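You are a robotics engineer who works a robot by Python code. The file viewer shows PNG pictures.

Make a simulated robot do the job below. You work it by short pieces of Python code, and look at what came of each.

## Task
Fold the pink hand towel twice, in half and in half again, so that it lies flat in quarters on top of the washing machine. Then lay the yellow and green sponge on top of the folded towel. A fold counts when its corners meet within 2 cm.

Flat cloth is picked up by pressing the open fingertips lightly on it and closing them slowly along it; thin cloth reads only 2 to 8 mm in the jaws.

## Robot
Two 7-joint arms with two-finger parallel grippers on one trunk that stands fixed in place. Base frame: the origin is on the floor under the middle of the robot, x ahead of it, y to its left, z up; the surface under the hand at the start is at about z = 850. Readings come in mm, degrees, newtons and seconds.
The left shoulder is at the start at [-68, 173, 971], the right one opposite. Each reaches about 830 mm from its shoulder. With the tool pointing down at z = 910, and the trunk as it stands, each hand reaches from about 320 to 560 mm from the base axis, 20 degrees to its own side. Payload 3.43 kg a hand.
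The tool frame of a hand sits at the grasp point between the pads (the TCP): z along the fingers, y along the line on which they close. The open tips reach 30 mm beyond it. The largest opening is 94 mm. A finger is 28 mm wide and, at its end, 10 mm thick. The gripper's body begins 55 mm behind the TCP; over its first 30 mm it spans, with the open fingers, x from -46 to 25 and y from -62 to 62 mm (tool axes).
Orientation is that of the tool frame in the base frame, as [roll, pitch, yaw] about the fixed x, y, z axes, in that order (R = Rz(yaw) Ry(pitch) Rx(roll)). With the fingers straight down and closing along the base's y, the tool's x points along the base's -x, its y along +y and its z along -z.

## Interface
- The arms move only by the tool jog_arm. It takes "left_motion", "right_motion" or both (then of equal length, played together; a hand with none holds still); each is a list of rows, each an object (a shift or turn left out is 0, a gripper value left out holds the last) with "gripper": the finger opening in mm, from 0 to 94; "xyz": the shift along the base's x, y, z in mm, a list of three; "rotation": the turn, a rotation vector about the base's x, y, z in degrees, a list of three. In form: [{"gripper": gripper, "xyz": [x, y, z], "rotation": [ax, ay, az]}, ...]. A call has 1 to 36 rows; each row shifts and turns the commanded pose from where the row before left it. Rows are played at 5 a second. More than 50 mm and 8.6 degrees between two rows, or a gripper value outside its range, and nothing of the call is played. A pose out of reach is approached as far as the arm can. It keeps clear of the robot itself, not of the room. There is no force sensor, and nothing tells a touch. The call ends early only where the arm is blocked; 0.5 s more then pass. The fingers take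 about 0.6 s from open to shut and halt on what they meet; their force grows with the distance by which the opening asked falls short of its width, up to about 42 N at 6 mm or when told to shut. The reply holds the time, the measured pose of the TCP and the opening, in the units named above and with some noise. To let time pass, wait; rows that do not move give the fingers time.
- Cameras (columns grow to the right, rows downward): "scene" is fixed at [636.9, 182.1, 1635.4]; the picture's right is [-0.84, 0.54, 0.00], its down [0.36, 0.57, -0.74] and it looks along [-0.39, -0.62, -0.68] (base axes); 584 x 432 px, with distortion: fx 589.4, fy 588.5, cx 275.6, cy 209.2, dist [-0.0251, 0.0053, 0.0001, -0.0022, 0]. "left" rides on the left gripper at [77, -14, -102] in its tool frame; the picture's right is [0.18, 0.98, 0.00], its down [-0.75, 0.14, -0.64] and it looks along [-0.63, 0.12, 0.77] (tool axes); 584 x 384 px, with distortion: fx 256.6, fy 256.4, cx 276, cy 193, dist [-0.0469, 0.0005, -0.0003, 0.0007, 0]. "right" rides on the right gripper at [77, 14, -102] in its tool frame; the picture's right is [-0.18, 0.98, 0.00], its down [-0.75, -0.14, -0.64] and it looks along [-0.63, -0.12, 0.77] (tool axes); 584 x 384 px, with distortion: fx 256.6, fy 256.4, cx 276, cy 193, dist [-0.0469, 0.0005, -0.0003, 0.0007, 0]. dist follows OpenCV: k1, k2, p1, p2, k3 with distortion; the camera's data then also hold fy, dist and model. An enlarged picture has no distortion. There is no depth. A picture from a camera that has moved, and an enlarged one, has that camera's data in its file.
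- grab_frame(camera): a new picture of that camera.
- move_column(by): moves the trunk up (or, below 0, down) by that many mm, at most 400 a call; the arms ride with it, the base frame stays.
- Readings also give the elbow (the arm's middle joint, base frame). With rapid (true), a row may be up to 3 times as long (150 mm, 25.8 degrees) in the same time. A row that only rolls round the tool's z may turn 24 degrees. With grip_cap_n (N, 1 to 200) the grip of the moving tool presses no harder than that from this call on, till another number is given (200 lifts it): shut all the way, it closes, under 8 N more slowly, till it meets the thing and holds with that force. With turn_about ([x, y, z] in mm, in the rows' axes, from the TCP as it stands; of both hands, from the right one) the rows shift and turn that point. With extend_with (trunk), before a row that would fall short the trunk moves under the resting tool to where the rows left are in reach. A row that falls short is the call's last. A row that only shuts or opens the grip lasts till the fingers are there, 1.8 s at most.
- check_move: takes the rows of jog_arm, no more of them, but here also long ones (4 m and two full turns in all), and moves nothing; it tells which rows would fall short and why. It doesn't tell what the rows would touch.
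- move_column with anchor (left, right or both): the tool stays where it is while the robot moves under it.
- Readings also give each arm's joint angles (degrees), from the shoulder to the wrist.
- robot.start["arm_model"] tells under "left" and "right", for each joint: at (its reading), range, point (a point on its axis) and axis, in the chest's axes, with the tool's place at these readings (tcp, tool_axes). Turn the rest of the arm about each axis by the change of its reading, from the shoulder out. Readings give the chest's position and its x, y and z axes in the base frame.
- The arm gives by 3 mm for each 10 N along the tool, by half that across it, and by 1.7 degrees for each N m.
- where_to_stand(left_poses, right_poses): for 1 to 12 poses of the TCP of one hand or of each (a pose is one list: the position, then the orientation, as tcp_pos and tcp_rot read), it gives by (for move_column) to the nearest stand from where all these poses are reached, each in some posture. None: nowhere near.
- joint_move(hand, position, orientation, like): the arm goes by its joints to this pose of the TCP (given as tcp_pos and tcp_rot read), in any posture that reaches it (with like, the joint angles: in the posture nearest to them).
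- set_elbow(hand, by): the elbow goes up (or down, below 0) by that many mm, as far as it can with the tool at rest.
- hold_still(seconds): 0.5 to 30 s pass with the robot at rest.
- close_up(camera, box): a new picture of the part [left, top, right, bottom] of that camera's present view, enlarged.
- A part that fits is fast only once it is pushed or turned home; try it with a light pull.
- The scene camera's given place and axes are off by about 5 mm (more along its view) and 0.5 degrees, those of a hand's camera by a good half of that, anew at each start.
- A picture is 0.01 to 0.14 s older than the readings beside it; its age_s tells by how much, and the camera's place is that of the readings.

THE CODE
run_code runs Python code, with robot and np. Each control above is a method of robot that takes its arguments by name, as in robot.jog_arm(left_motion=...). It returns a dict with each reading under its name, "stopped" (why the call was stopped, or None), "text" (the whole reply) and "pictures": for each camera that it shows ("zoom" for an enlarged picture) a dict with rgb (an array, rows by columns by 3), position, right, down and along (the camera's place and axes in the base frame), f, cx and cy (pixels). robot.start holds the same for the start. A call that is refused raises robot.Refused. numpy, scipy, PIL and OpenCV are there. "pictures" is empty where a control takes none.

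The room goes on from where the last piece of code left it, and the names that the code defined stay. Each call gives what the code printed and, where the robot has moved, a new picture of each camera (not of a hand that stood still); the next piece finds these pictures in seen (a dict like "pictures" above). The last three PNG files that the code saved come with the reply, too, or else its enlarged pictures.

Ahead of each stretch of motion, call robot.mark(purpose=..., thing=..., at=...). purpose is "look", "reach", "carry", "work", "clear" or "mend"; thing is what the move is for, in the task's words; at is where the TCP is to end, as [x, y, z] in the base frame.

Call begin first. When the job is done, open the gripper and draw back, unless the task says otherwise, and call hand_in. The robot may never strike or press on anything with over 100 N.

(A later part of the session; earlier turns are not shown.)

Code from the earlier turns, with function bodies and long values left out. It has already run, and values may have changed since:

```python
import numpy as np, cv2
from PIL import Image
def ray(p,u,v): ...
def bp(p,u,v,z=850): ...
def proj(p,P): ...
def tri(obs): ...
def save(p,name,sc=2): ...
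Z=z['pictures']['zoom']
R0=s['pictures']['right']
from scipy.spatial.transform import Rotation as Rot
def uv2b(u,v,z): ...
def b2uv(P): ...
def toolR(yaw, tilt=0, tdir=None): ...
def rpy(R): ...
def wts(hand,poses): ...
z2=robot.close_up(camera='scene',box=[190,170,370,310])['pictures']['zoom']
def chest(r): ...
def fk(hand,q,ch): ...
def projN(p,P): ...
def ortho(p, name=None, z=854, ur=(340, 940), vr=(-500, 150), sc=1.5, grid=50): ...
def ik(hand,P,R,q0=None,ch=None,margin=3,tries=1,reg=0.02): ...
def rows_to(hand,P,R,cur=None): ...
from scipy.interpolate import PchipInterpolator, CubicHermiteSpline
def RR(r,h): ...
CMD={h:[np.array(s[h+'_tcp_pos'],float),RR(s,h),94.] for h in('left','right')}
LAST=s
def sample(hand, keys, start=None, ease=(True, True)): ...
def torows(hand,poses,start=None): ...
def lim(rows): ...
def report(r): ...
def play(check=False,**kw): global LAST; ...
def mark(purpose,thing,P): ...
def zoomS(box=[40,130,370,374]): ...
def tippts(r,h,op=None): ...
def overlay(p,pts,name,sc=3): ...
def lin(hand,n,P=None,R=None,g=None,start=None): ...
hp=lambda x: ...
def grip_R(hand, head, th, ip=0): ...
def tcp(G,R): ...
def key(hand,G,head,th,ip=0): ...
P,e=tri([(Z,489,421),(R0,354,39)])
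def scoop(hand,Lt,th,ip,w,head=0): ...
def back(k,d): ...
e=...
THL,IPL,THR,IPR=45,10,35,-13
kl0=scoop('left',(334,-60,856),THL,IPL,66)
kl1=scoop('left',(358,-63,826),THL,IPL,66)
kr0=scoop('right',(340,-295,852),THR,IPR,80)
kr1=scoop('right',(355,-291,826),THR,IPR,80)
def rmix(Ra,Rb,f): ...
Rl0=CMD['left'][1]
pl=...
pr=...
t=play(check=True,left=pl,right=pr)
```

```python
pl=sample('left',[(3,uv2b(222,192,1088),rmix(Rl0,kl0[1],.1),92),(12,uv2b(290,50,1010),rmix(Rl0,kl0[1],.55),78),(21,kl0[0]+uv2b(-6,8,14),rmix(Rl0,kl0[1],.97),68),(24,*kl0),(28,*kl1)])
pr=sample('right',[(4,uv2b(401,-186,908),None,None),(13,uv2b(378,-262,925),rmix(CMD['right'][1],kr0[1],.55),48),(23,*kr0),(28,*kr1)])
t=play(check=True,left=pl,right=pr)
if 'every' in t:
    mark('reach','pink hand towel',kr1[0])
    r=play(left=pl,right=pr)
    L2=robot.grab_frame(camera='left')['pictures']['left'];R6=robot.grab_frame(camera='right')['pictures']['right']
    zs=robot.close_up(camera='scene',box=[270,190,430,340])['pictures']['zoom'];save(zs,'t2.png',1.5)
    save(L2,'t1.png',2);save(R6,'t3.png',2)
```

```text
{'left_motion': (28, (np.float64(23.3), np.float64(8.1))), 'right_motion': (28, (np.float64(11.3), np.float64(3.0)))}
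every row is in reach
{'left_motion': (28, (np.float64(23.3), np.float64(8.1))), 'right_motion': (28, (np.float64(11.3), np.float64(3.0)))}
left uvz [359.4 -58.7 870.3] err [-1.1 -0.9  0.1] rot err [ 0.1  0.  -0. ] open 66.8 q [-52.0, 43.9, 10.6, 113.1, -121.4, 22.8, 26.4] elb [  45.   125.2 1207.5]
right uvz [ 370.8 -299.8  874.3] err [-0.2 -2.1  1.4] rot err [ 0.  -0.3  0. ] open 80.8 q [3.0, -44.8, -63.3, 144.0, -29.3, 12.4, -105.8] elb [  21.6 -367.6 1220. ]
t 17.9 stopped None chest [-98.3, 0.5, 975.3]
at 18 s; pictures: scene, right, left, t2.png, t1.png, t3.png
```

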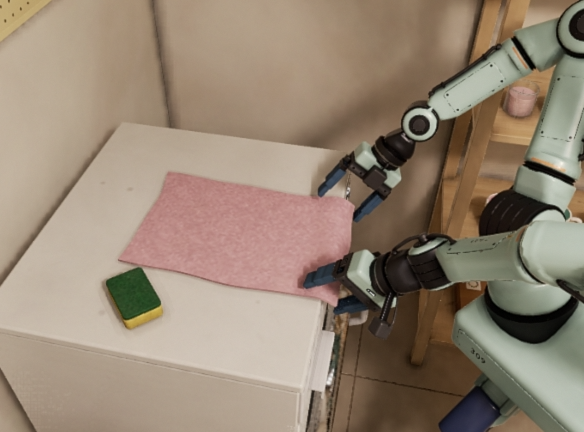

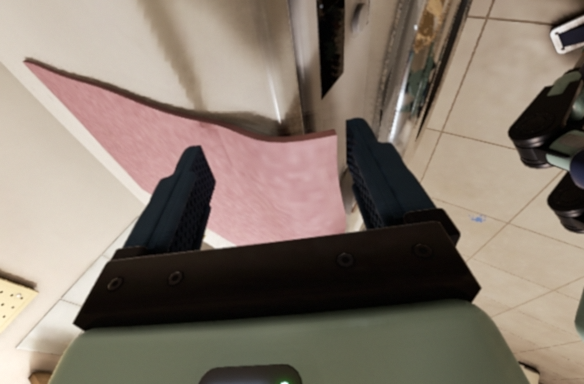

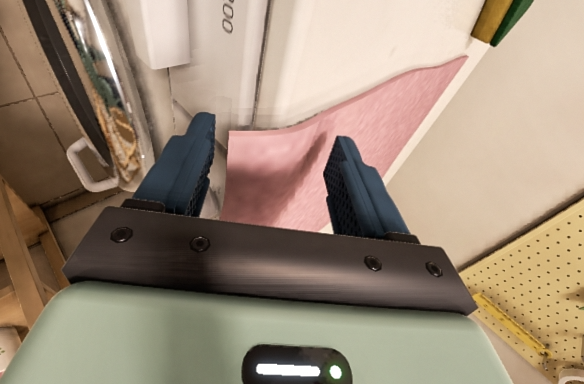

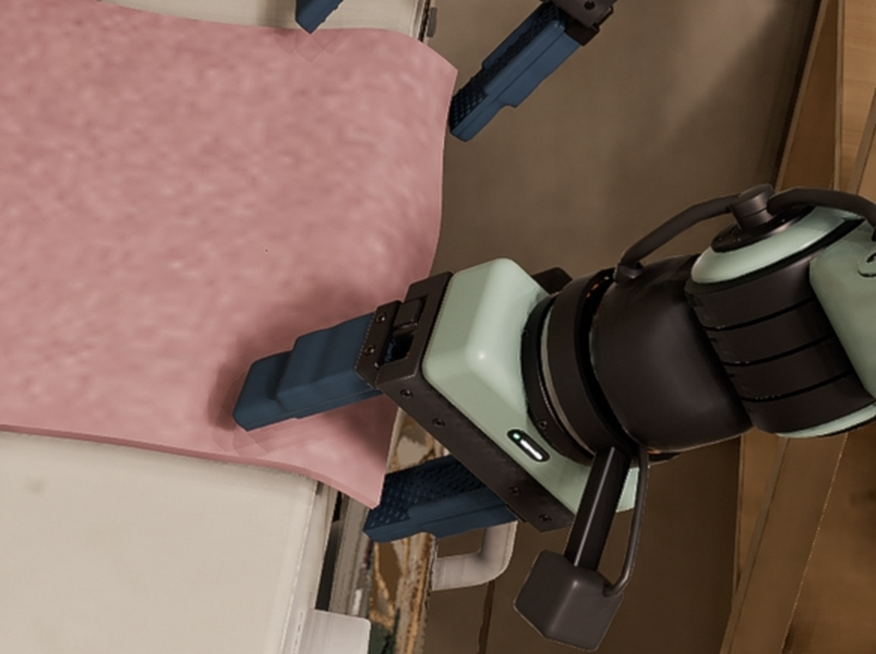

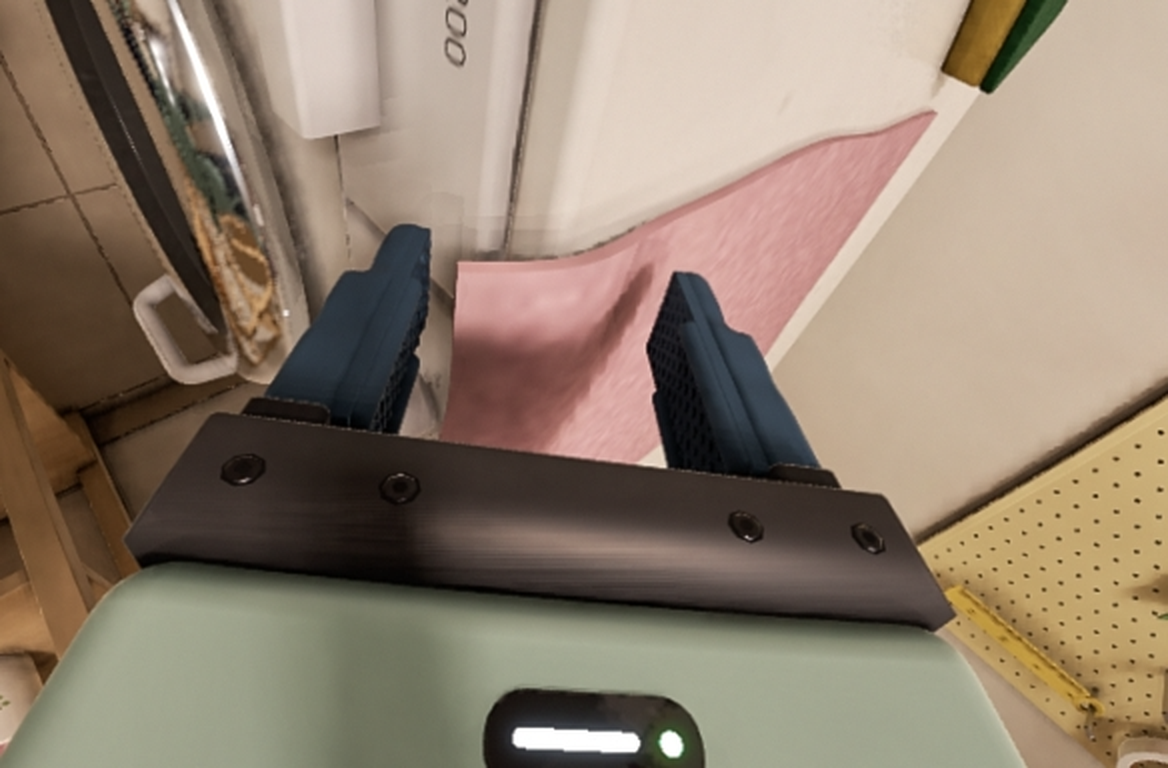

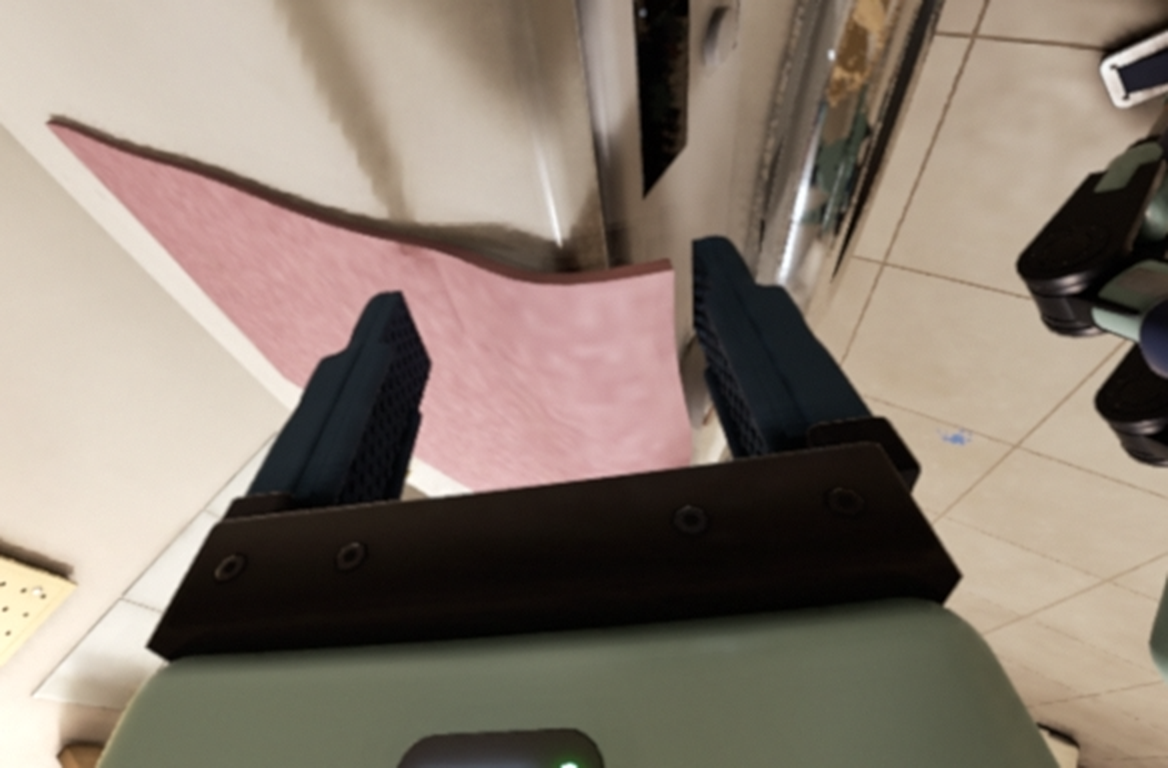

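```python
def shifted(p,d): q=dict(p);q['position']=np.array(p['position'])+d;return q
SOFF=uv2b(-4.5,3,0)
zs2=shifted(zs,SOFF)
C3,e=tri([(zs2,378/1.5,503/1.5),(L2,457/2,268/2)]);print('C',b2uv(C3),e)
D3,e=tri([(zs2,457/1.5,69/1.5),(R6,671/2,269/2)]);print('D',b2uv(D3),e)
for h,P in(('left',C3),('right',D3)):
    print(h,'in tool',RR(r,h).inv().apply(P-np.array(r[h+'_tcp_pos'])))
overlay(zs2,tippts(r,'left')+tippts(r,'right'),'t1.png',2)
zl=robot.close_up(camera='left',box=[170,80,410,240])['pictures']['zoom'];overlay(zl,tippts(r,'left')+[uv2b(383,v,850) for v in range(-60,40,10)],'t2.png',2)
zr=robot.close_up(camera='right',box=[170,80,410,240])['pictures']['zoom'];overlay(zr,tippts(r,'right')+[uv2b(383,v,850) for v in range(-380,-290,10)],'t3.png',2)
```

```text
C [353.7 -49.9 839. ] [np.float64(1.75638226459098), np.float64(1.7563822645909526)]
D [ 354.2 -308.3  841.5] [np.float64(0.13309473981808487), np.float64(0.13309473981800513)]
left in tool [ 11.8 -26.1  16.4]
right in tool [12.2 32.5 14.9]
at 18 s; pictures: t1.png, t2.png, t3.png
```

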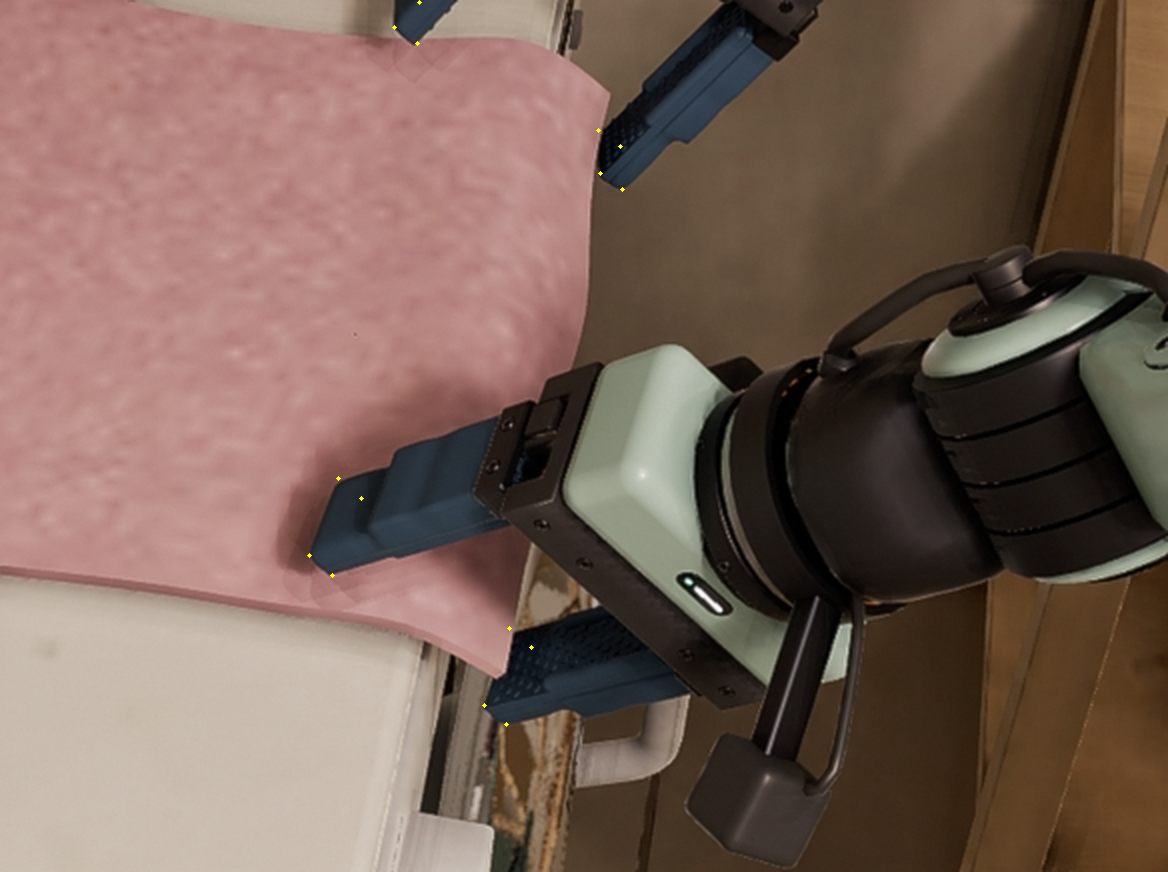

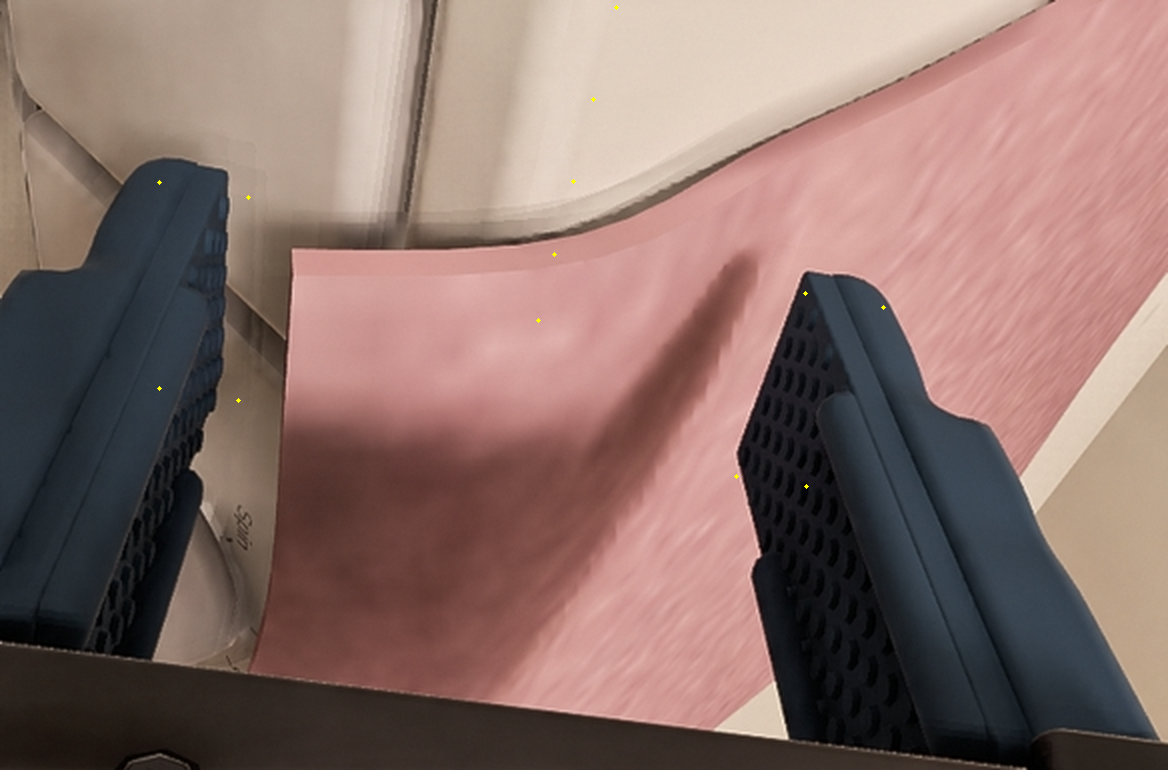

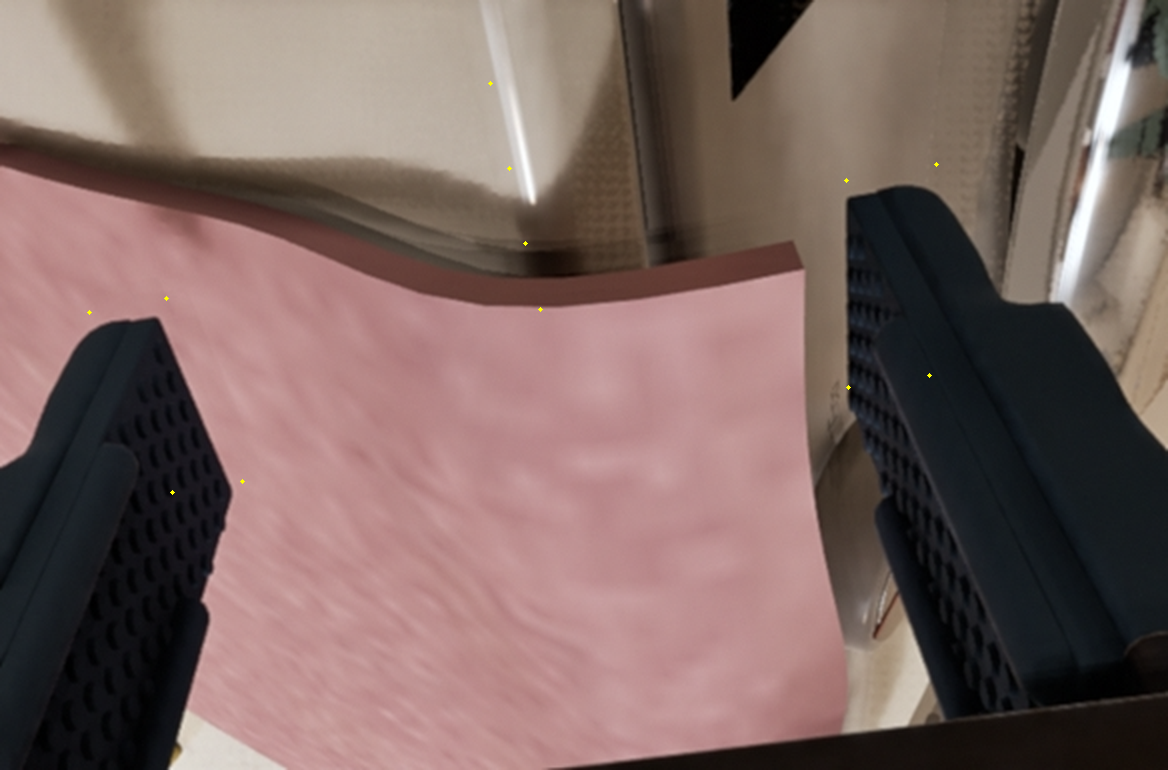

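```python
def uz(obs):
    A=[];b=[]
    for p,x,y in obs:
        o,d=ray(p,x,y);o=b2uv(o);d=b2uv(d);n=np.array([d[2],-d[0]]);n/=np.linalg.norm(n);A.append(n);b.append(n@o[[0,2]])
    return np.linalg.lstsq(np.array(A),np.array(b),rcond=None)[0]
print('seam',uz([(zs2,403/2,790/2),(zl,420/2,120/2)]),uz([(zs2,403/2,790/2),(zr,635/2,140/2)]))
print('panel edge',uz([(zs2,415/2,790/2),(zl,355/2,120/2)]))
print('top edge',uz([(zs2,385/2,790/2),(zl,525/2,120/2)]))
zq=robot.close_up(camera='scene',box=[295,285,355,345])['pictures']['zoom'];save(zq,'t1.png',1.5)
```

```text
seam [375.7 832.4] [375.3 837.3]
panel edge [372.9 824.6]
top edge [379.8 844.3]
at 18 s; pictures: t1.png
```

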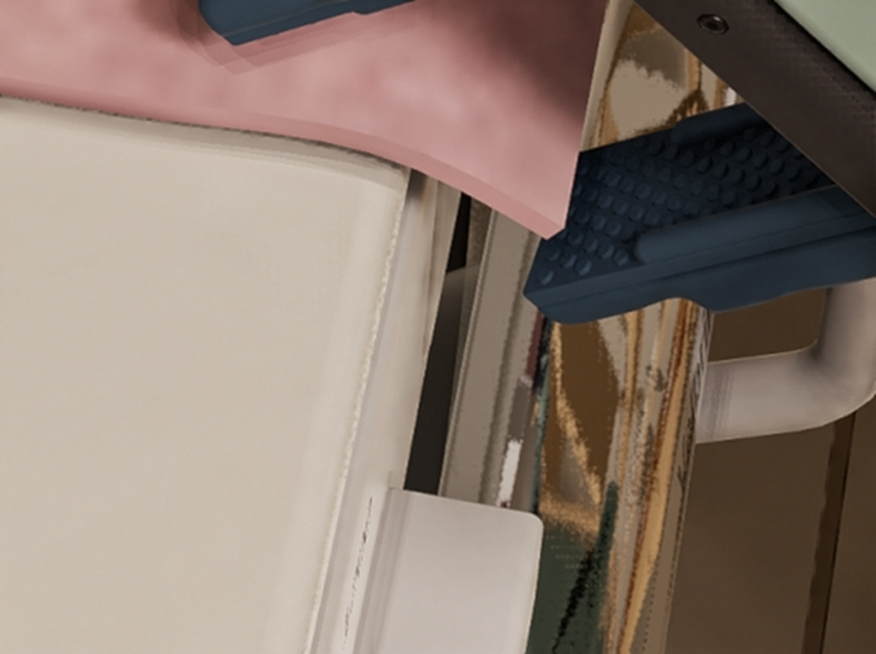

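```python
def scoop_path(hand,v,th,ip,keys,start):
    # keys: (row,u,z,w) of the lower fingertip
    K=np.array([start]+keys,float);D=PchipInterpolator(K[:,0],K[:,1:]).derivative()(K[:,0]);D[0]=0
    Y=CubicHermiteSpline(K[:,0],K[:,1:],D)(np.arange(1,int(K[-1,0])+1))
    return [list(scoop(hand,(u,v,zz),th,ip,max(w,0))) for u,zz,w in Y]
pl=scoop_path('left',-63,THL,IPL,[(3,366.5,819,66),(6,367.5,832,56),(9,369.5,846,40),(12,374.5,856,20),(15,377,859,0)],(0,358,826,66))
pr=scoop_path('right',-291,THR,IPR,[(3,365,818,80),(6,366,831,66),(9,368,845,46),(12,374,855,22),(15,377,858,0)],(0,355,826,80))
pl+=[pl[-1]];pr+=[pr[-1]]
t=play(check=True,left=pl,right=pr)
def looks(sbox=[270,190,430,340],hbox=[150,60,430,250]):
    global zs,zl,zr
    zs=shifted(robot.close_up(camera='scene',box=sbox)['pictures']['zoom'],SOFF)
    zl=robot.close_up(camera='left',box=hbox)['pictures']['zoom'];zr=robot.close_up(camera='right',box=hbox)['pictures']['zoom']
    save(zs,'t1.png',1.5);Image.fromarray(np.hstack([zl['rgb'],zr['rgb']]).astype('uint8')).save('t2.png')
if 'every' in t:
    mark('reach','pink hand towel',pr[-1][0])
    r=play(left=pl,right=pr);looks()
```

```text
{'left_motion': (16, (np.float64(5.2), np.float64(0.0))), 'right_motion': (16, (np.float64(6.1), np.float64(0.0)))}
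every row is in reach
{'left_motion': (16, (np.float64(5.2), np.float64(0.0))), 'right_motion': (16, (np.float64(6.1), np.float64(0.0)))}
left uvz [355.4 -58.5 879. ] err [-0.7 -0.8 -0.9] rot err [0.  0.1 0. ] open 2.9 q [-53.9, 42.0, 9.0, 113.7, -119.2, 21.6, 25.5] elb [  35.1  120.9 1217.3]
right uvz [ 358.8 -298.1  881.9] err [-1.4 -0.4 -0. ] rot err [-0.1 -0.1 -0.1] open 7.6 q [6.1, -47.0, -60.4, 145.0, -29.5, 14.6, -105.7] elb [   3.1 -362.  1220.9]
t 21.3 stopped None chest [-98.6, 0.6, 975.0]
at 21 s; pictures: scene, right, left, t1.png, t2.png
```

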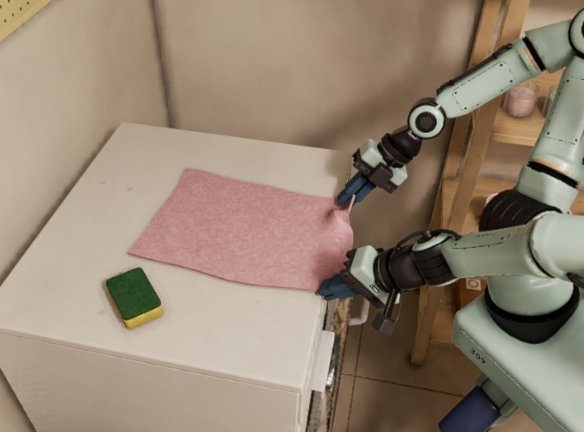

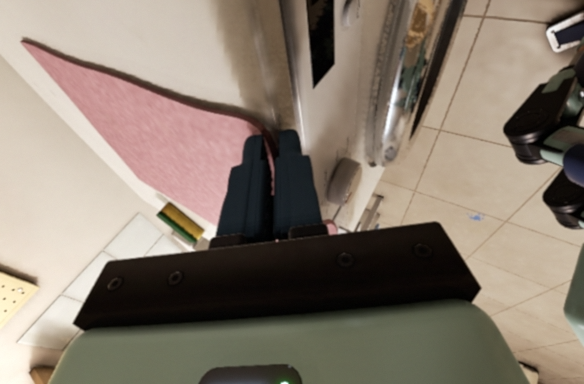

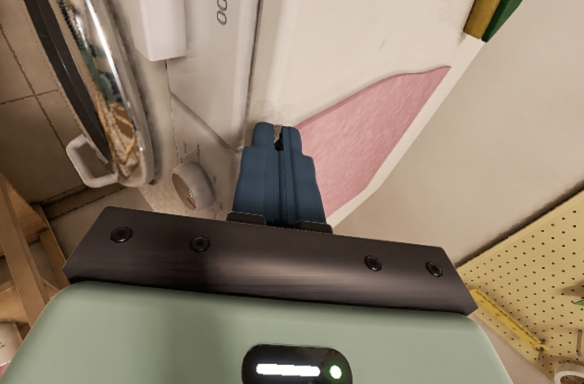

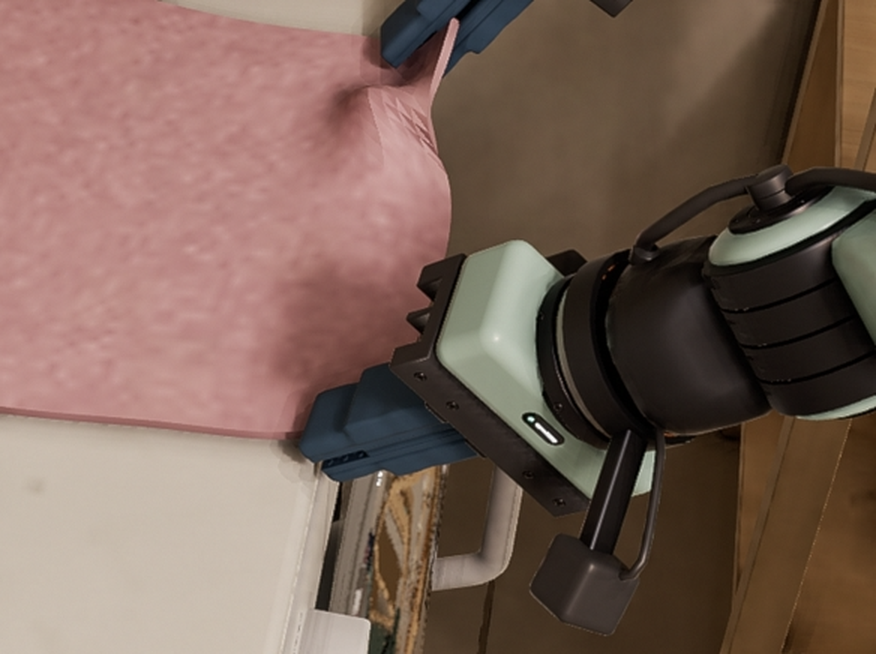

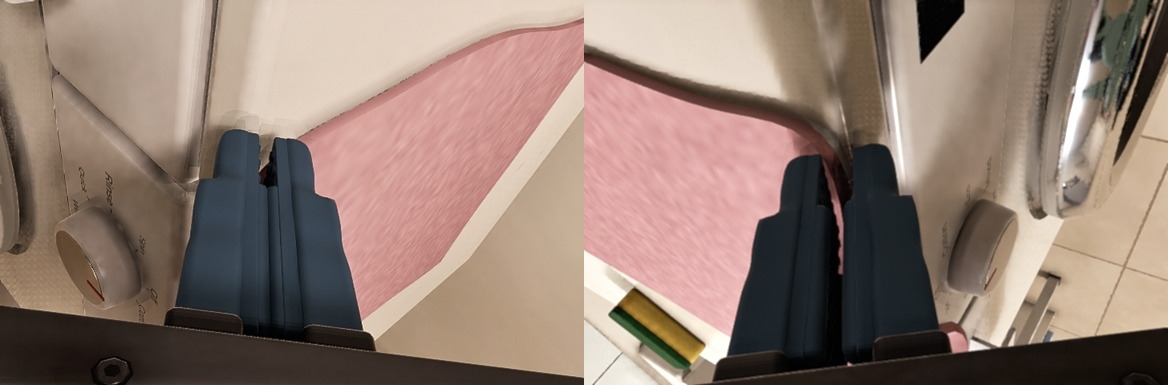

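```python
za=shifted(robot.close_up(camera='scene',box=[310,170,390,240])['pictures']['zoom'],SOFF)
zb=shifted(robot.close_up(camera='scene',box=[295,255,365,315])['pictures']['zoom'],SOFF)
zl=robot.close_up(camera='left',box=[230,105,330,195])['pictures']['zoom'];zr=robot.close_up(camera='right',box=[220,105,330,205])['pictures']['zoom']
def cat(ps,name,sc=1.5):
    ims=[cv2.resize(p['rgb'].astype('uint8'),None,fx=sc,fy=sc,interpolation=cv2.INTER_CUBIC) if isinstance(p,dict) else p for p in ps]
    H=max(i.shape[0] for i in ims)
    Image.fromarray(np.hstack([np.pad(i,((0,H-i.shape[0]),(0,0),(0,0))) for i in ims])).save(name)
def gam(p,g=.6): q=dict(p);q['rgb']=(255*(p['rgb']/255.)**g).astype('uint8');return q
cat([za,zb],'t1.png');cat([gam(zl),gam(zr)],'t2.png')
Z5=shifted(zoomS(),SOFF);ortho(Z5,'t3.png',ur=(320,800),vr=(-380,20),sc=2)
```

```text
at 21 s; pictures: t1.png, t2.png, t3.png
```

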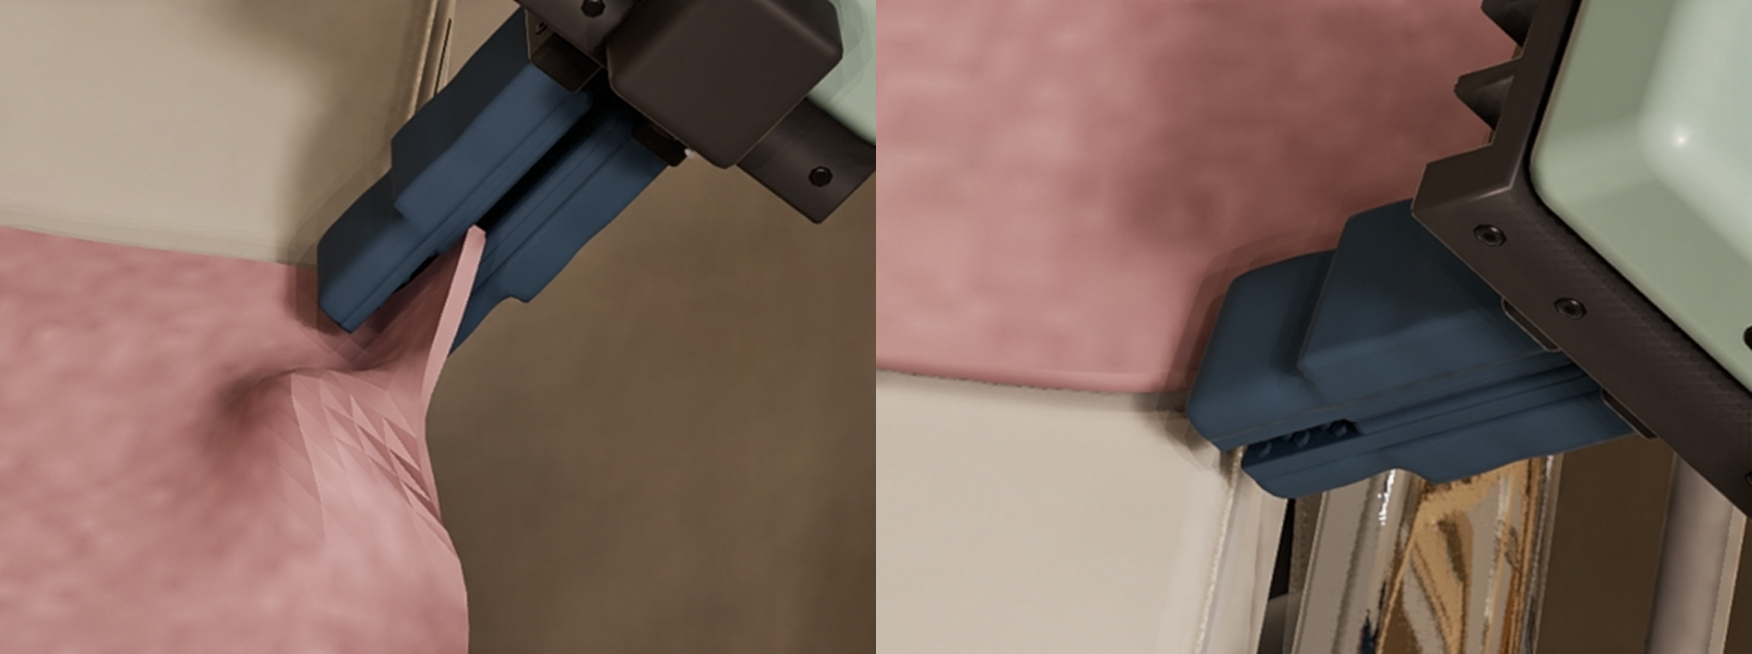

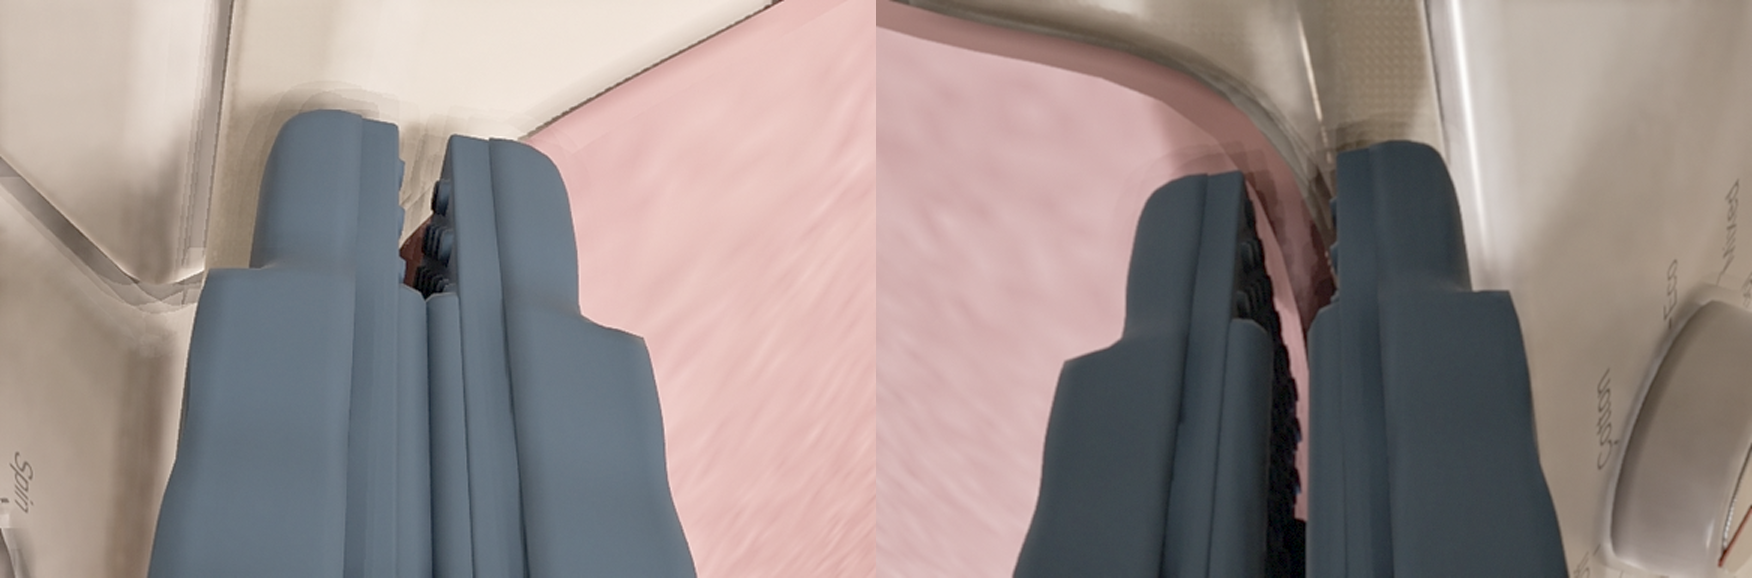

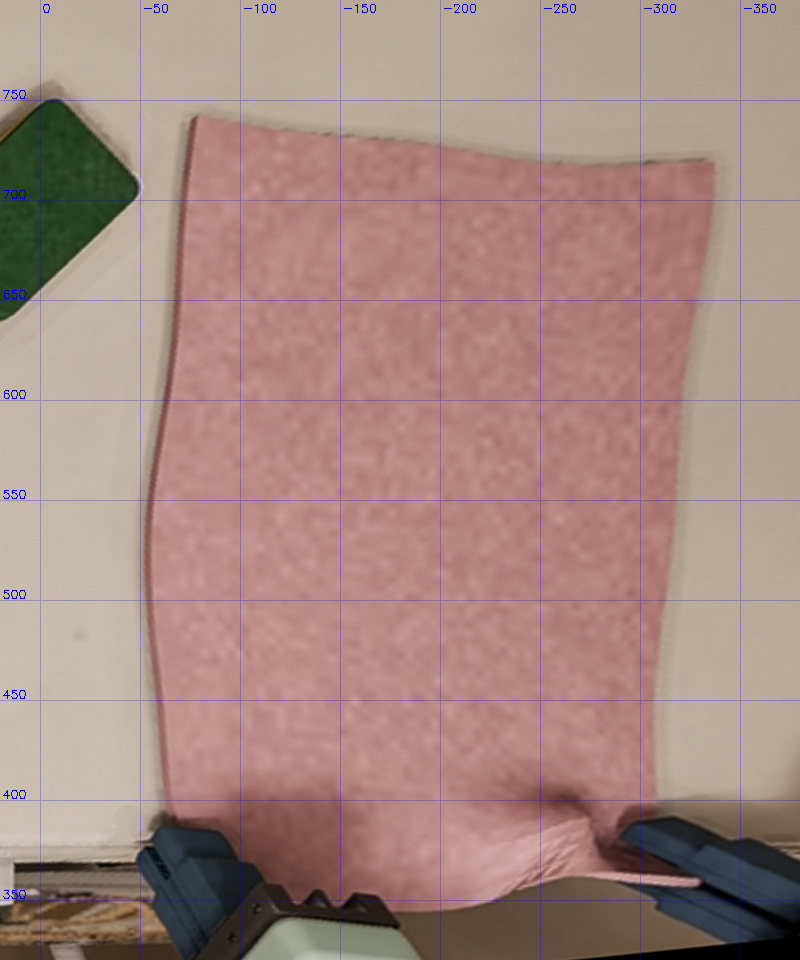

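```python
def K(hand,G,head,th,ip,g=0): return (*key(hand,G,head,th,ip),g)
pl=sample('left',[(8,*K('left',(395,-50,950),0,42,10))])
pr=sample('right',[(8,*K('right',(395,-289,935),0,32,-10))])
t=play(check=True,left=pl,right=pr)
if 'every' in t:
    mark('work','pink hand towel',pr[-1][0])
    r=play(left=pl,right=pr);looks([220,130,430,320])
```

```text
{'left_motion': (8, (np.float64(17.4), np.float64(0.6))), 'right_motion': (8, (np.float64(14.8), np.float64(0.8)))}
every row is in reach
{'left_motion': (8, (np.float64(17.4), np.float64(0.6))), 'right_motion': (8, (np.float64(14.8), np.float64(0.8)))}
left uvz [376.7 -46.8 971.5] err [ 1.5 -2.  -0.5] rot err [-0.2  0.1  0. ] open 2.9 q [-52.6, 35.3, 13.5, 102.1, -64.5, 24.5, -29.8] elb [   3.   136.7 1238.2]
right uvz [ 378.4 -295.9  958.6] err [-1.  -1.7 -1.5] rot err [ 0.2  0.1 -0. ] open 7.6 q [14.6, -45.6, -41.3, 135.9, -21.8, 30.9, -100.2] elb [  -3.9 -327.6 1246.5]
t 23.5 stopped None chest [-96.7, -0.8, 978.0]
at 24 s; pictures: scene, right, left, t1.png, t2.png
```

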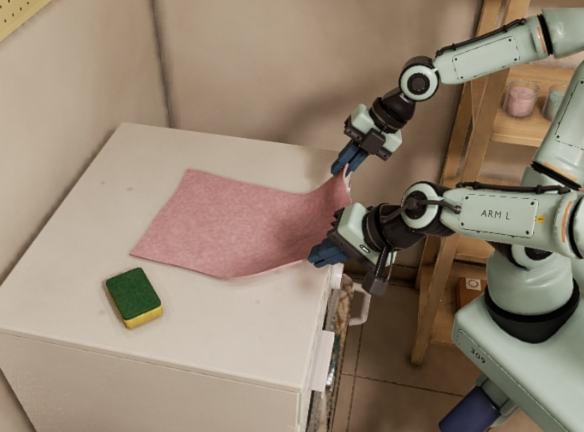

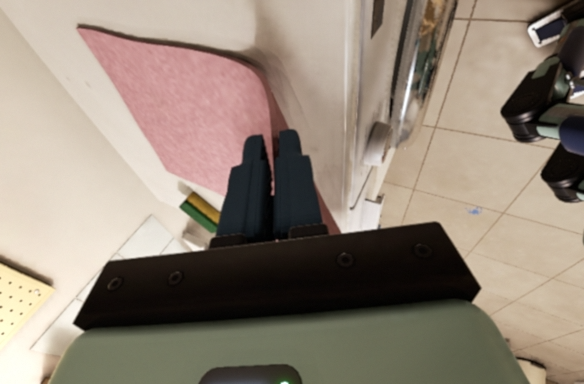

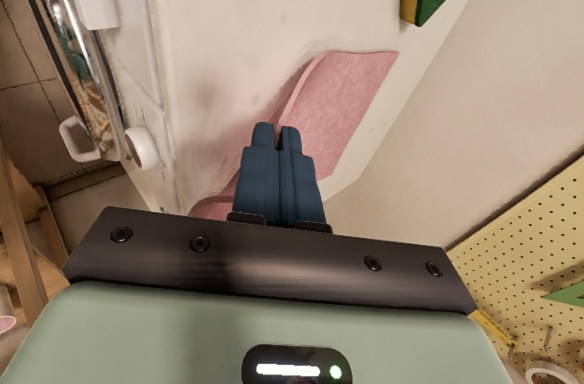

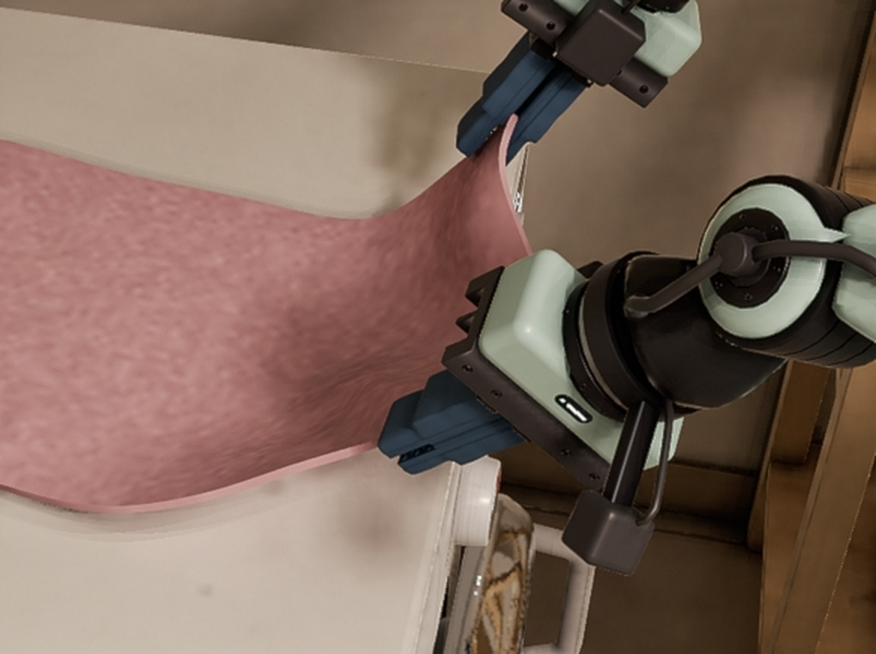

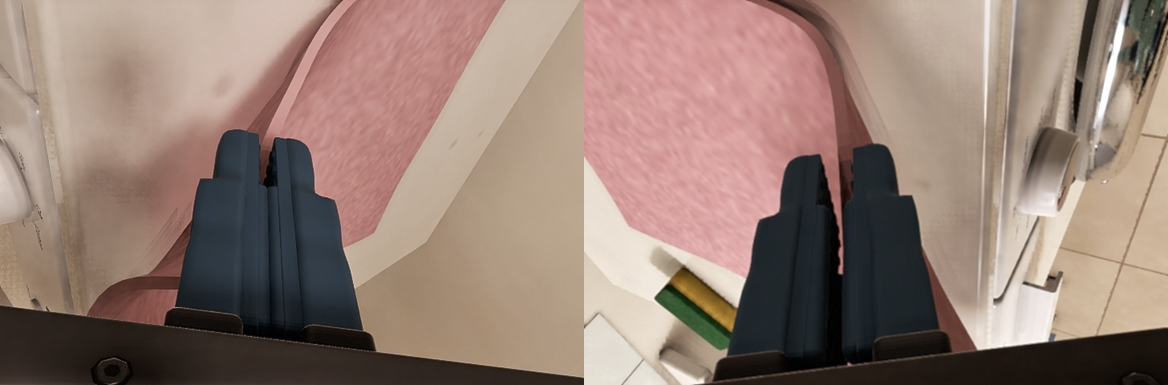

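```python
def seqcheck(seq):
    poses={'left':[],'right':[]}
    q={h:LAST[h+'_joint angles'] for h in('left','right')}
    for st in seq:
        o=[]
        for h,k in zip(('left','right'),st):
            kk=K(h,*k);poses[h].append(list(kk))
            q[h],e=ik(h,kk[0],kk[1],q[h],tries=1);o.append(str(q[h].round(0).astype(int))+' %.0f'%e)
        print(*o)
    return play(check=True,**poses)
up=[(((400,-35,1100),6,38,20),((425,-273,1080),6,32,-5)),
    (((395,0,1225),22,32,28),((485,-222,1203),22,36,3)),
    (((372,40,1250),50,22,35),((556,-114,1228),50,42,14)),
    (((352,65,1250),90,10,38),((592,60,1228),90,45,22))]
lay=[(((352,-45,1140),90,-20,32),((592,-50,1118),90,28,15)),
     (((352,-145,1035),90,-40,25),((592,-155,1013),90,5,5)),
     (((352,-65,940),90,-40,18),((592,-80,925),90,-15,3)),
     (((352,35,868),90,-35,15),((592,15,868),90,-25,3))]
seqcheck(up+lay)
```

```text
[-42  33  34  78 -38  50 -58] 0 [ 16 -43 -23 112 -18  57 -96] 0
[-51  38  33  42 -35  78 -55] 0 [  11  -29  -15   82  -17   72 -103] 0
[-54  33  27  42 -37  82 -29] 0 [   1  -16  -15   71  -12   65 -119] 0
[-63  31  17  46 -46  86  14] 0 [   9    8   -8   45   15   73 -151] 0
[-53  27  21  74 -23  60  33] 0 [  18    5  -14   59   14   78 -169] 0
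[-45  35  29  90 -11  35  34] 0 [  60   13   33   61  -15   83 -169] 0
[-27  41  34  95  -8  37  17] 0 [  36   24   27   66  -43   85 -145] 0
[-17  44  32  93 -11  42   5] 0 [  18   43   21   50  -54   94 -135] 0
{'left_motion': (8, (np.float64(151.5), np.float64(41.0))), 'right_motion': (8, (np.float64(170.1), np.float64(35.1)))}
every row is in reach
at 24 s; pictures: scene
```

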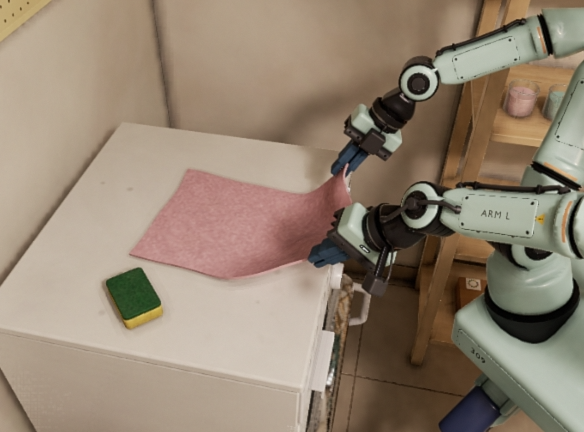

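```python
def both(times,seq,ease=(True,True)):
    return dict(left=sample('left',[(t,*K('left',*st[0])) for t,st in zip(times,seq)],ease=ease),right=sample('right',[(t,*K('right',*st[1])) for t,st in zip(times,seq)],ease=ease))
pp=both([8,15,22,33],up)
print([round(np.linalg.norm((a[0]+a[1].apply([0,0,30]))[:2]-(b[0]+b[1].apply([0,0,30]))[:2])) for a,b in zip(pp['left'],pp['right'])])
t=play(check=True,**pp)
if 'every' in t:
    mark('work','pink hand towel',pp['right'][-1][0])
    r=play(**pp);looks([60,0,460,380],[0,0,584,384])
```

```text
[239, 239, 239, 240, 240, 240, 240, 239, 239, 239, 239, 239, 239, 240, 240, 239, 239, 239, 239, 239, 240, 240, 239, 237, 236, 234, 234, 234, 235, 237, 238, 240, 240]
{'left_motion': (33, (np.float64(25.1), np.float64(5.0))), 'right_motion': (33, (np.float64(24.8), np.float64(4.2)))}
every row is in reach
{'left_motion': (33, (np.float64(25.1), np.float64(5.0))), 'right_motion': (33, (np.float64(24.8), np.float64(4.2)))}
left uvz [ 334.4   59.3 1272.1] err [ 0.9 -1.6 -1.2] rot err [ 0.2 -0.2 -0.4] open 2.6 q [-63.5, 30.5, 14.2, 47.7, -44.6, 84.7, 13.3] elb [ -25.1  111.5 1257.8]
right uvz [ 581.    41.  1248.3] err [0.2 0.7 0.6] rot err [-0.1  0.1  0. ] open 7.1 q [-6.8, 8.5, -29.1, 45.6, 21.5, 73.5, -153.1] elb [ 245.1 -160.9 1248. ]
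t 30.7 stopped None chest [-96.5, -0.7, 978.0]
at 31 s; pictures: scene, right, left, t1.png, t2.png
```

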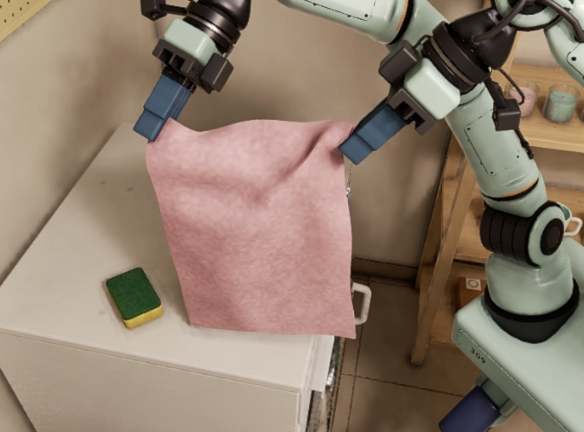

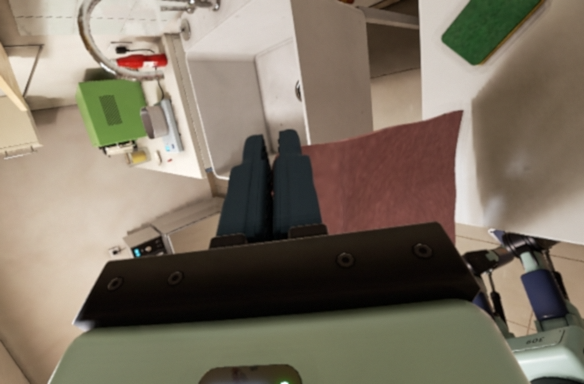

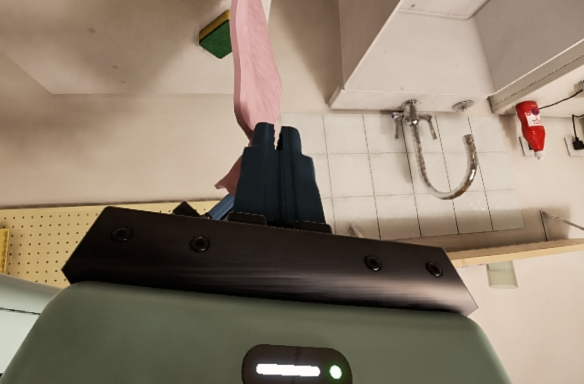

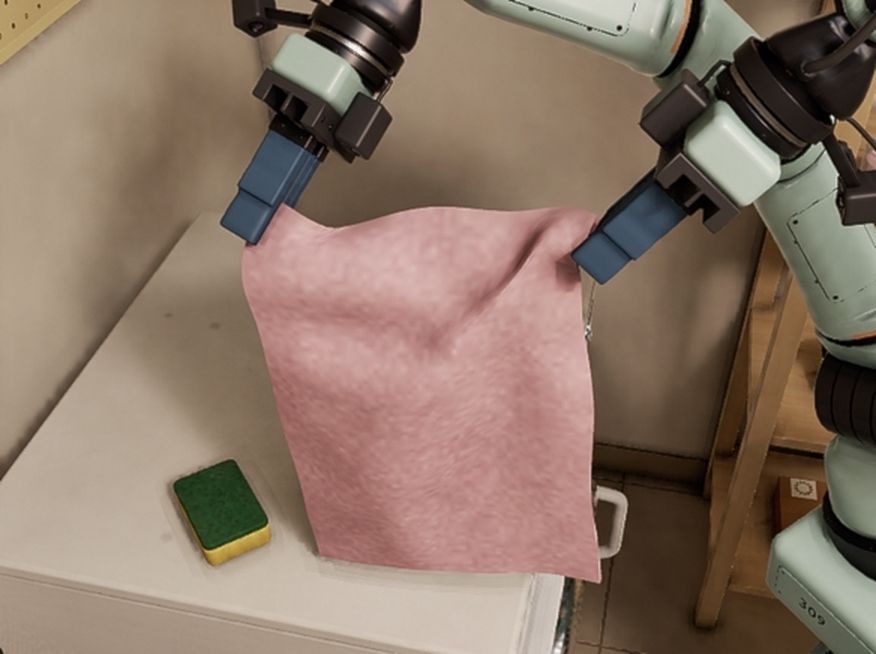

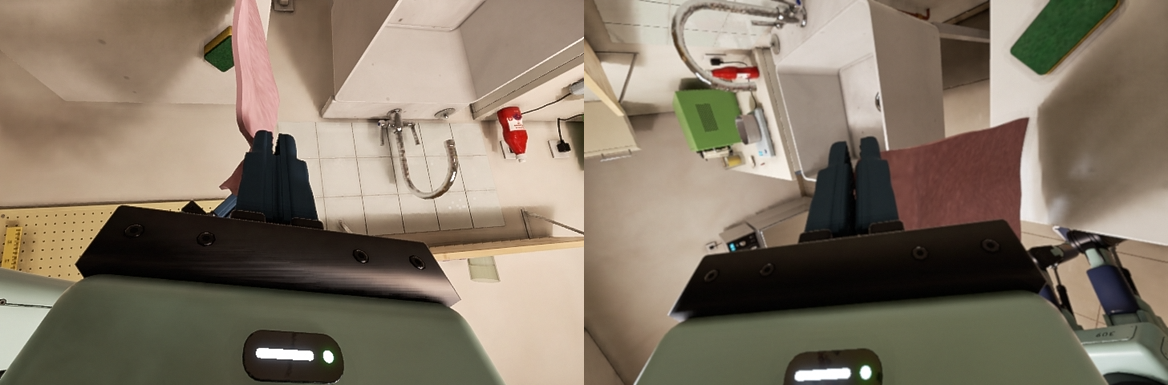

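```python
RF=robot.grab_frame(camera='right')['pictures']['right']
A3,e=tri([(zs,321/1.5,555/1.5),(RF,462,110)]);print('A',b2uv(A3),e)
def onplane(p,x,y,ax,val):
    o,d=ray(p,x,y);o=b2uv(o);d=b2uv(d);return o+d*(val-o[ax])/d[ax]
for v in(50,65,80): print('B',onplane(zs,600/1.5,582/1.5,1,v))
for uu in(350,400,450): print('edge',onplane(RF,456,215,0,uu))
za=shifted(robot.close_up(camera='scene',box=[120,70,220,170])['pictures']['zoom'],SOFF)
zb=shifted(robot.close_up(camera='scene',box=[300,85,400,185])['pictures']['zoom'],SOFF)
cat([za,zb],'t1.png')
```

```text
A [572.4  55.4 867.4] [np.float64(0.7476112487269274), np.float64(0.7476112487268317)]
B [314.3  50.  897.8]
B [314.4  65.  918.6]
B [314.5  80.  939.4]
edge [350.   88.5 751.1]
edge [400.   60.9 859.7]
edge [450.   33.4 968.4]
at 31 s; pictures: t1.png
```

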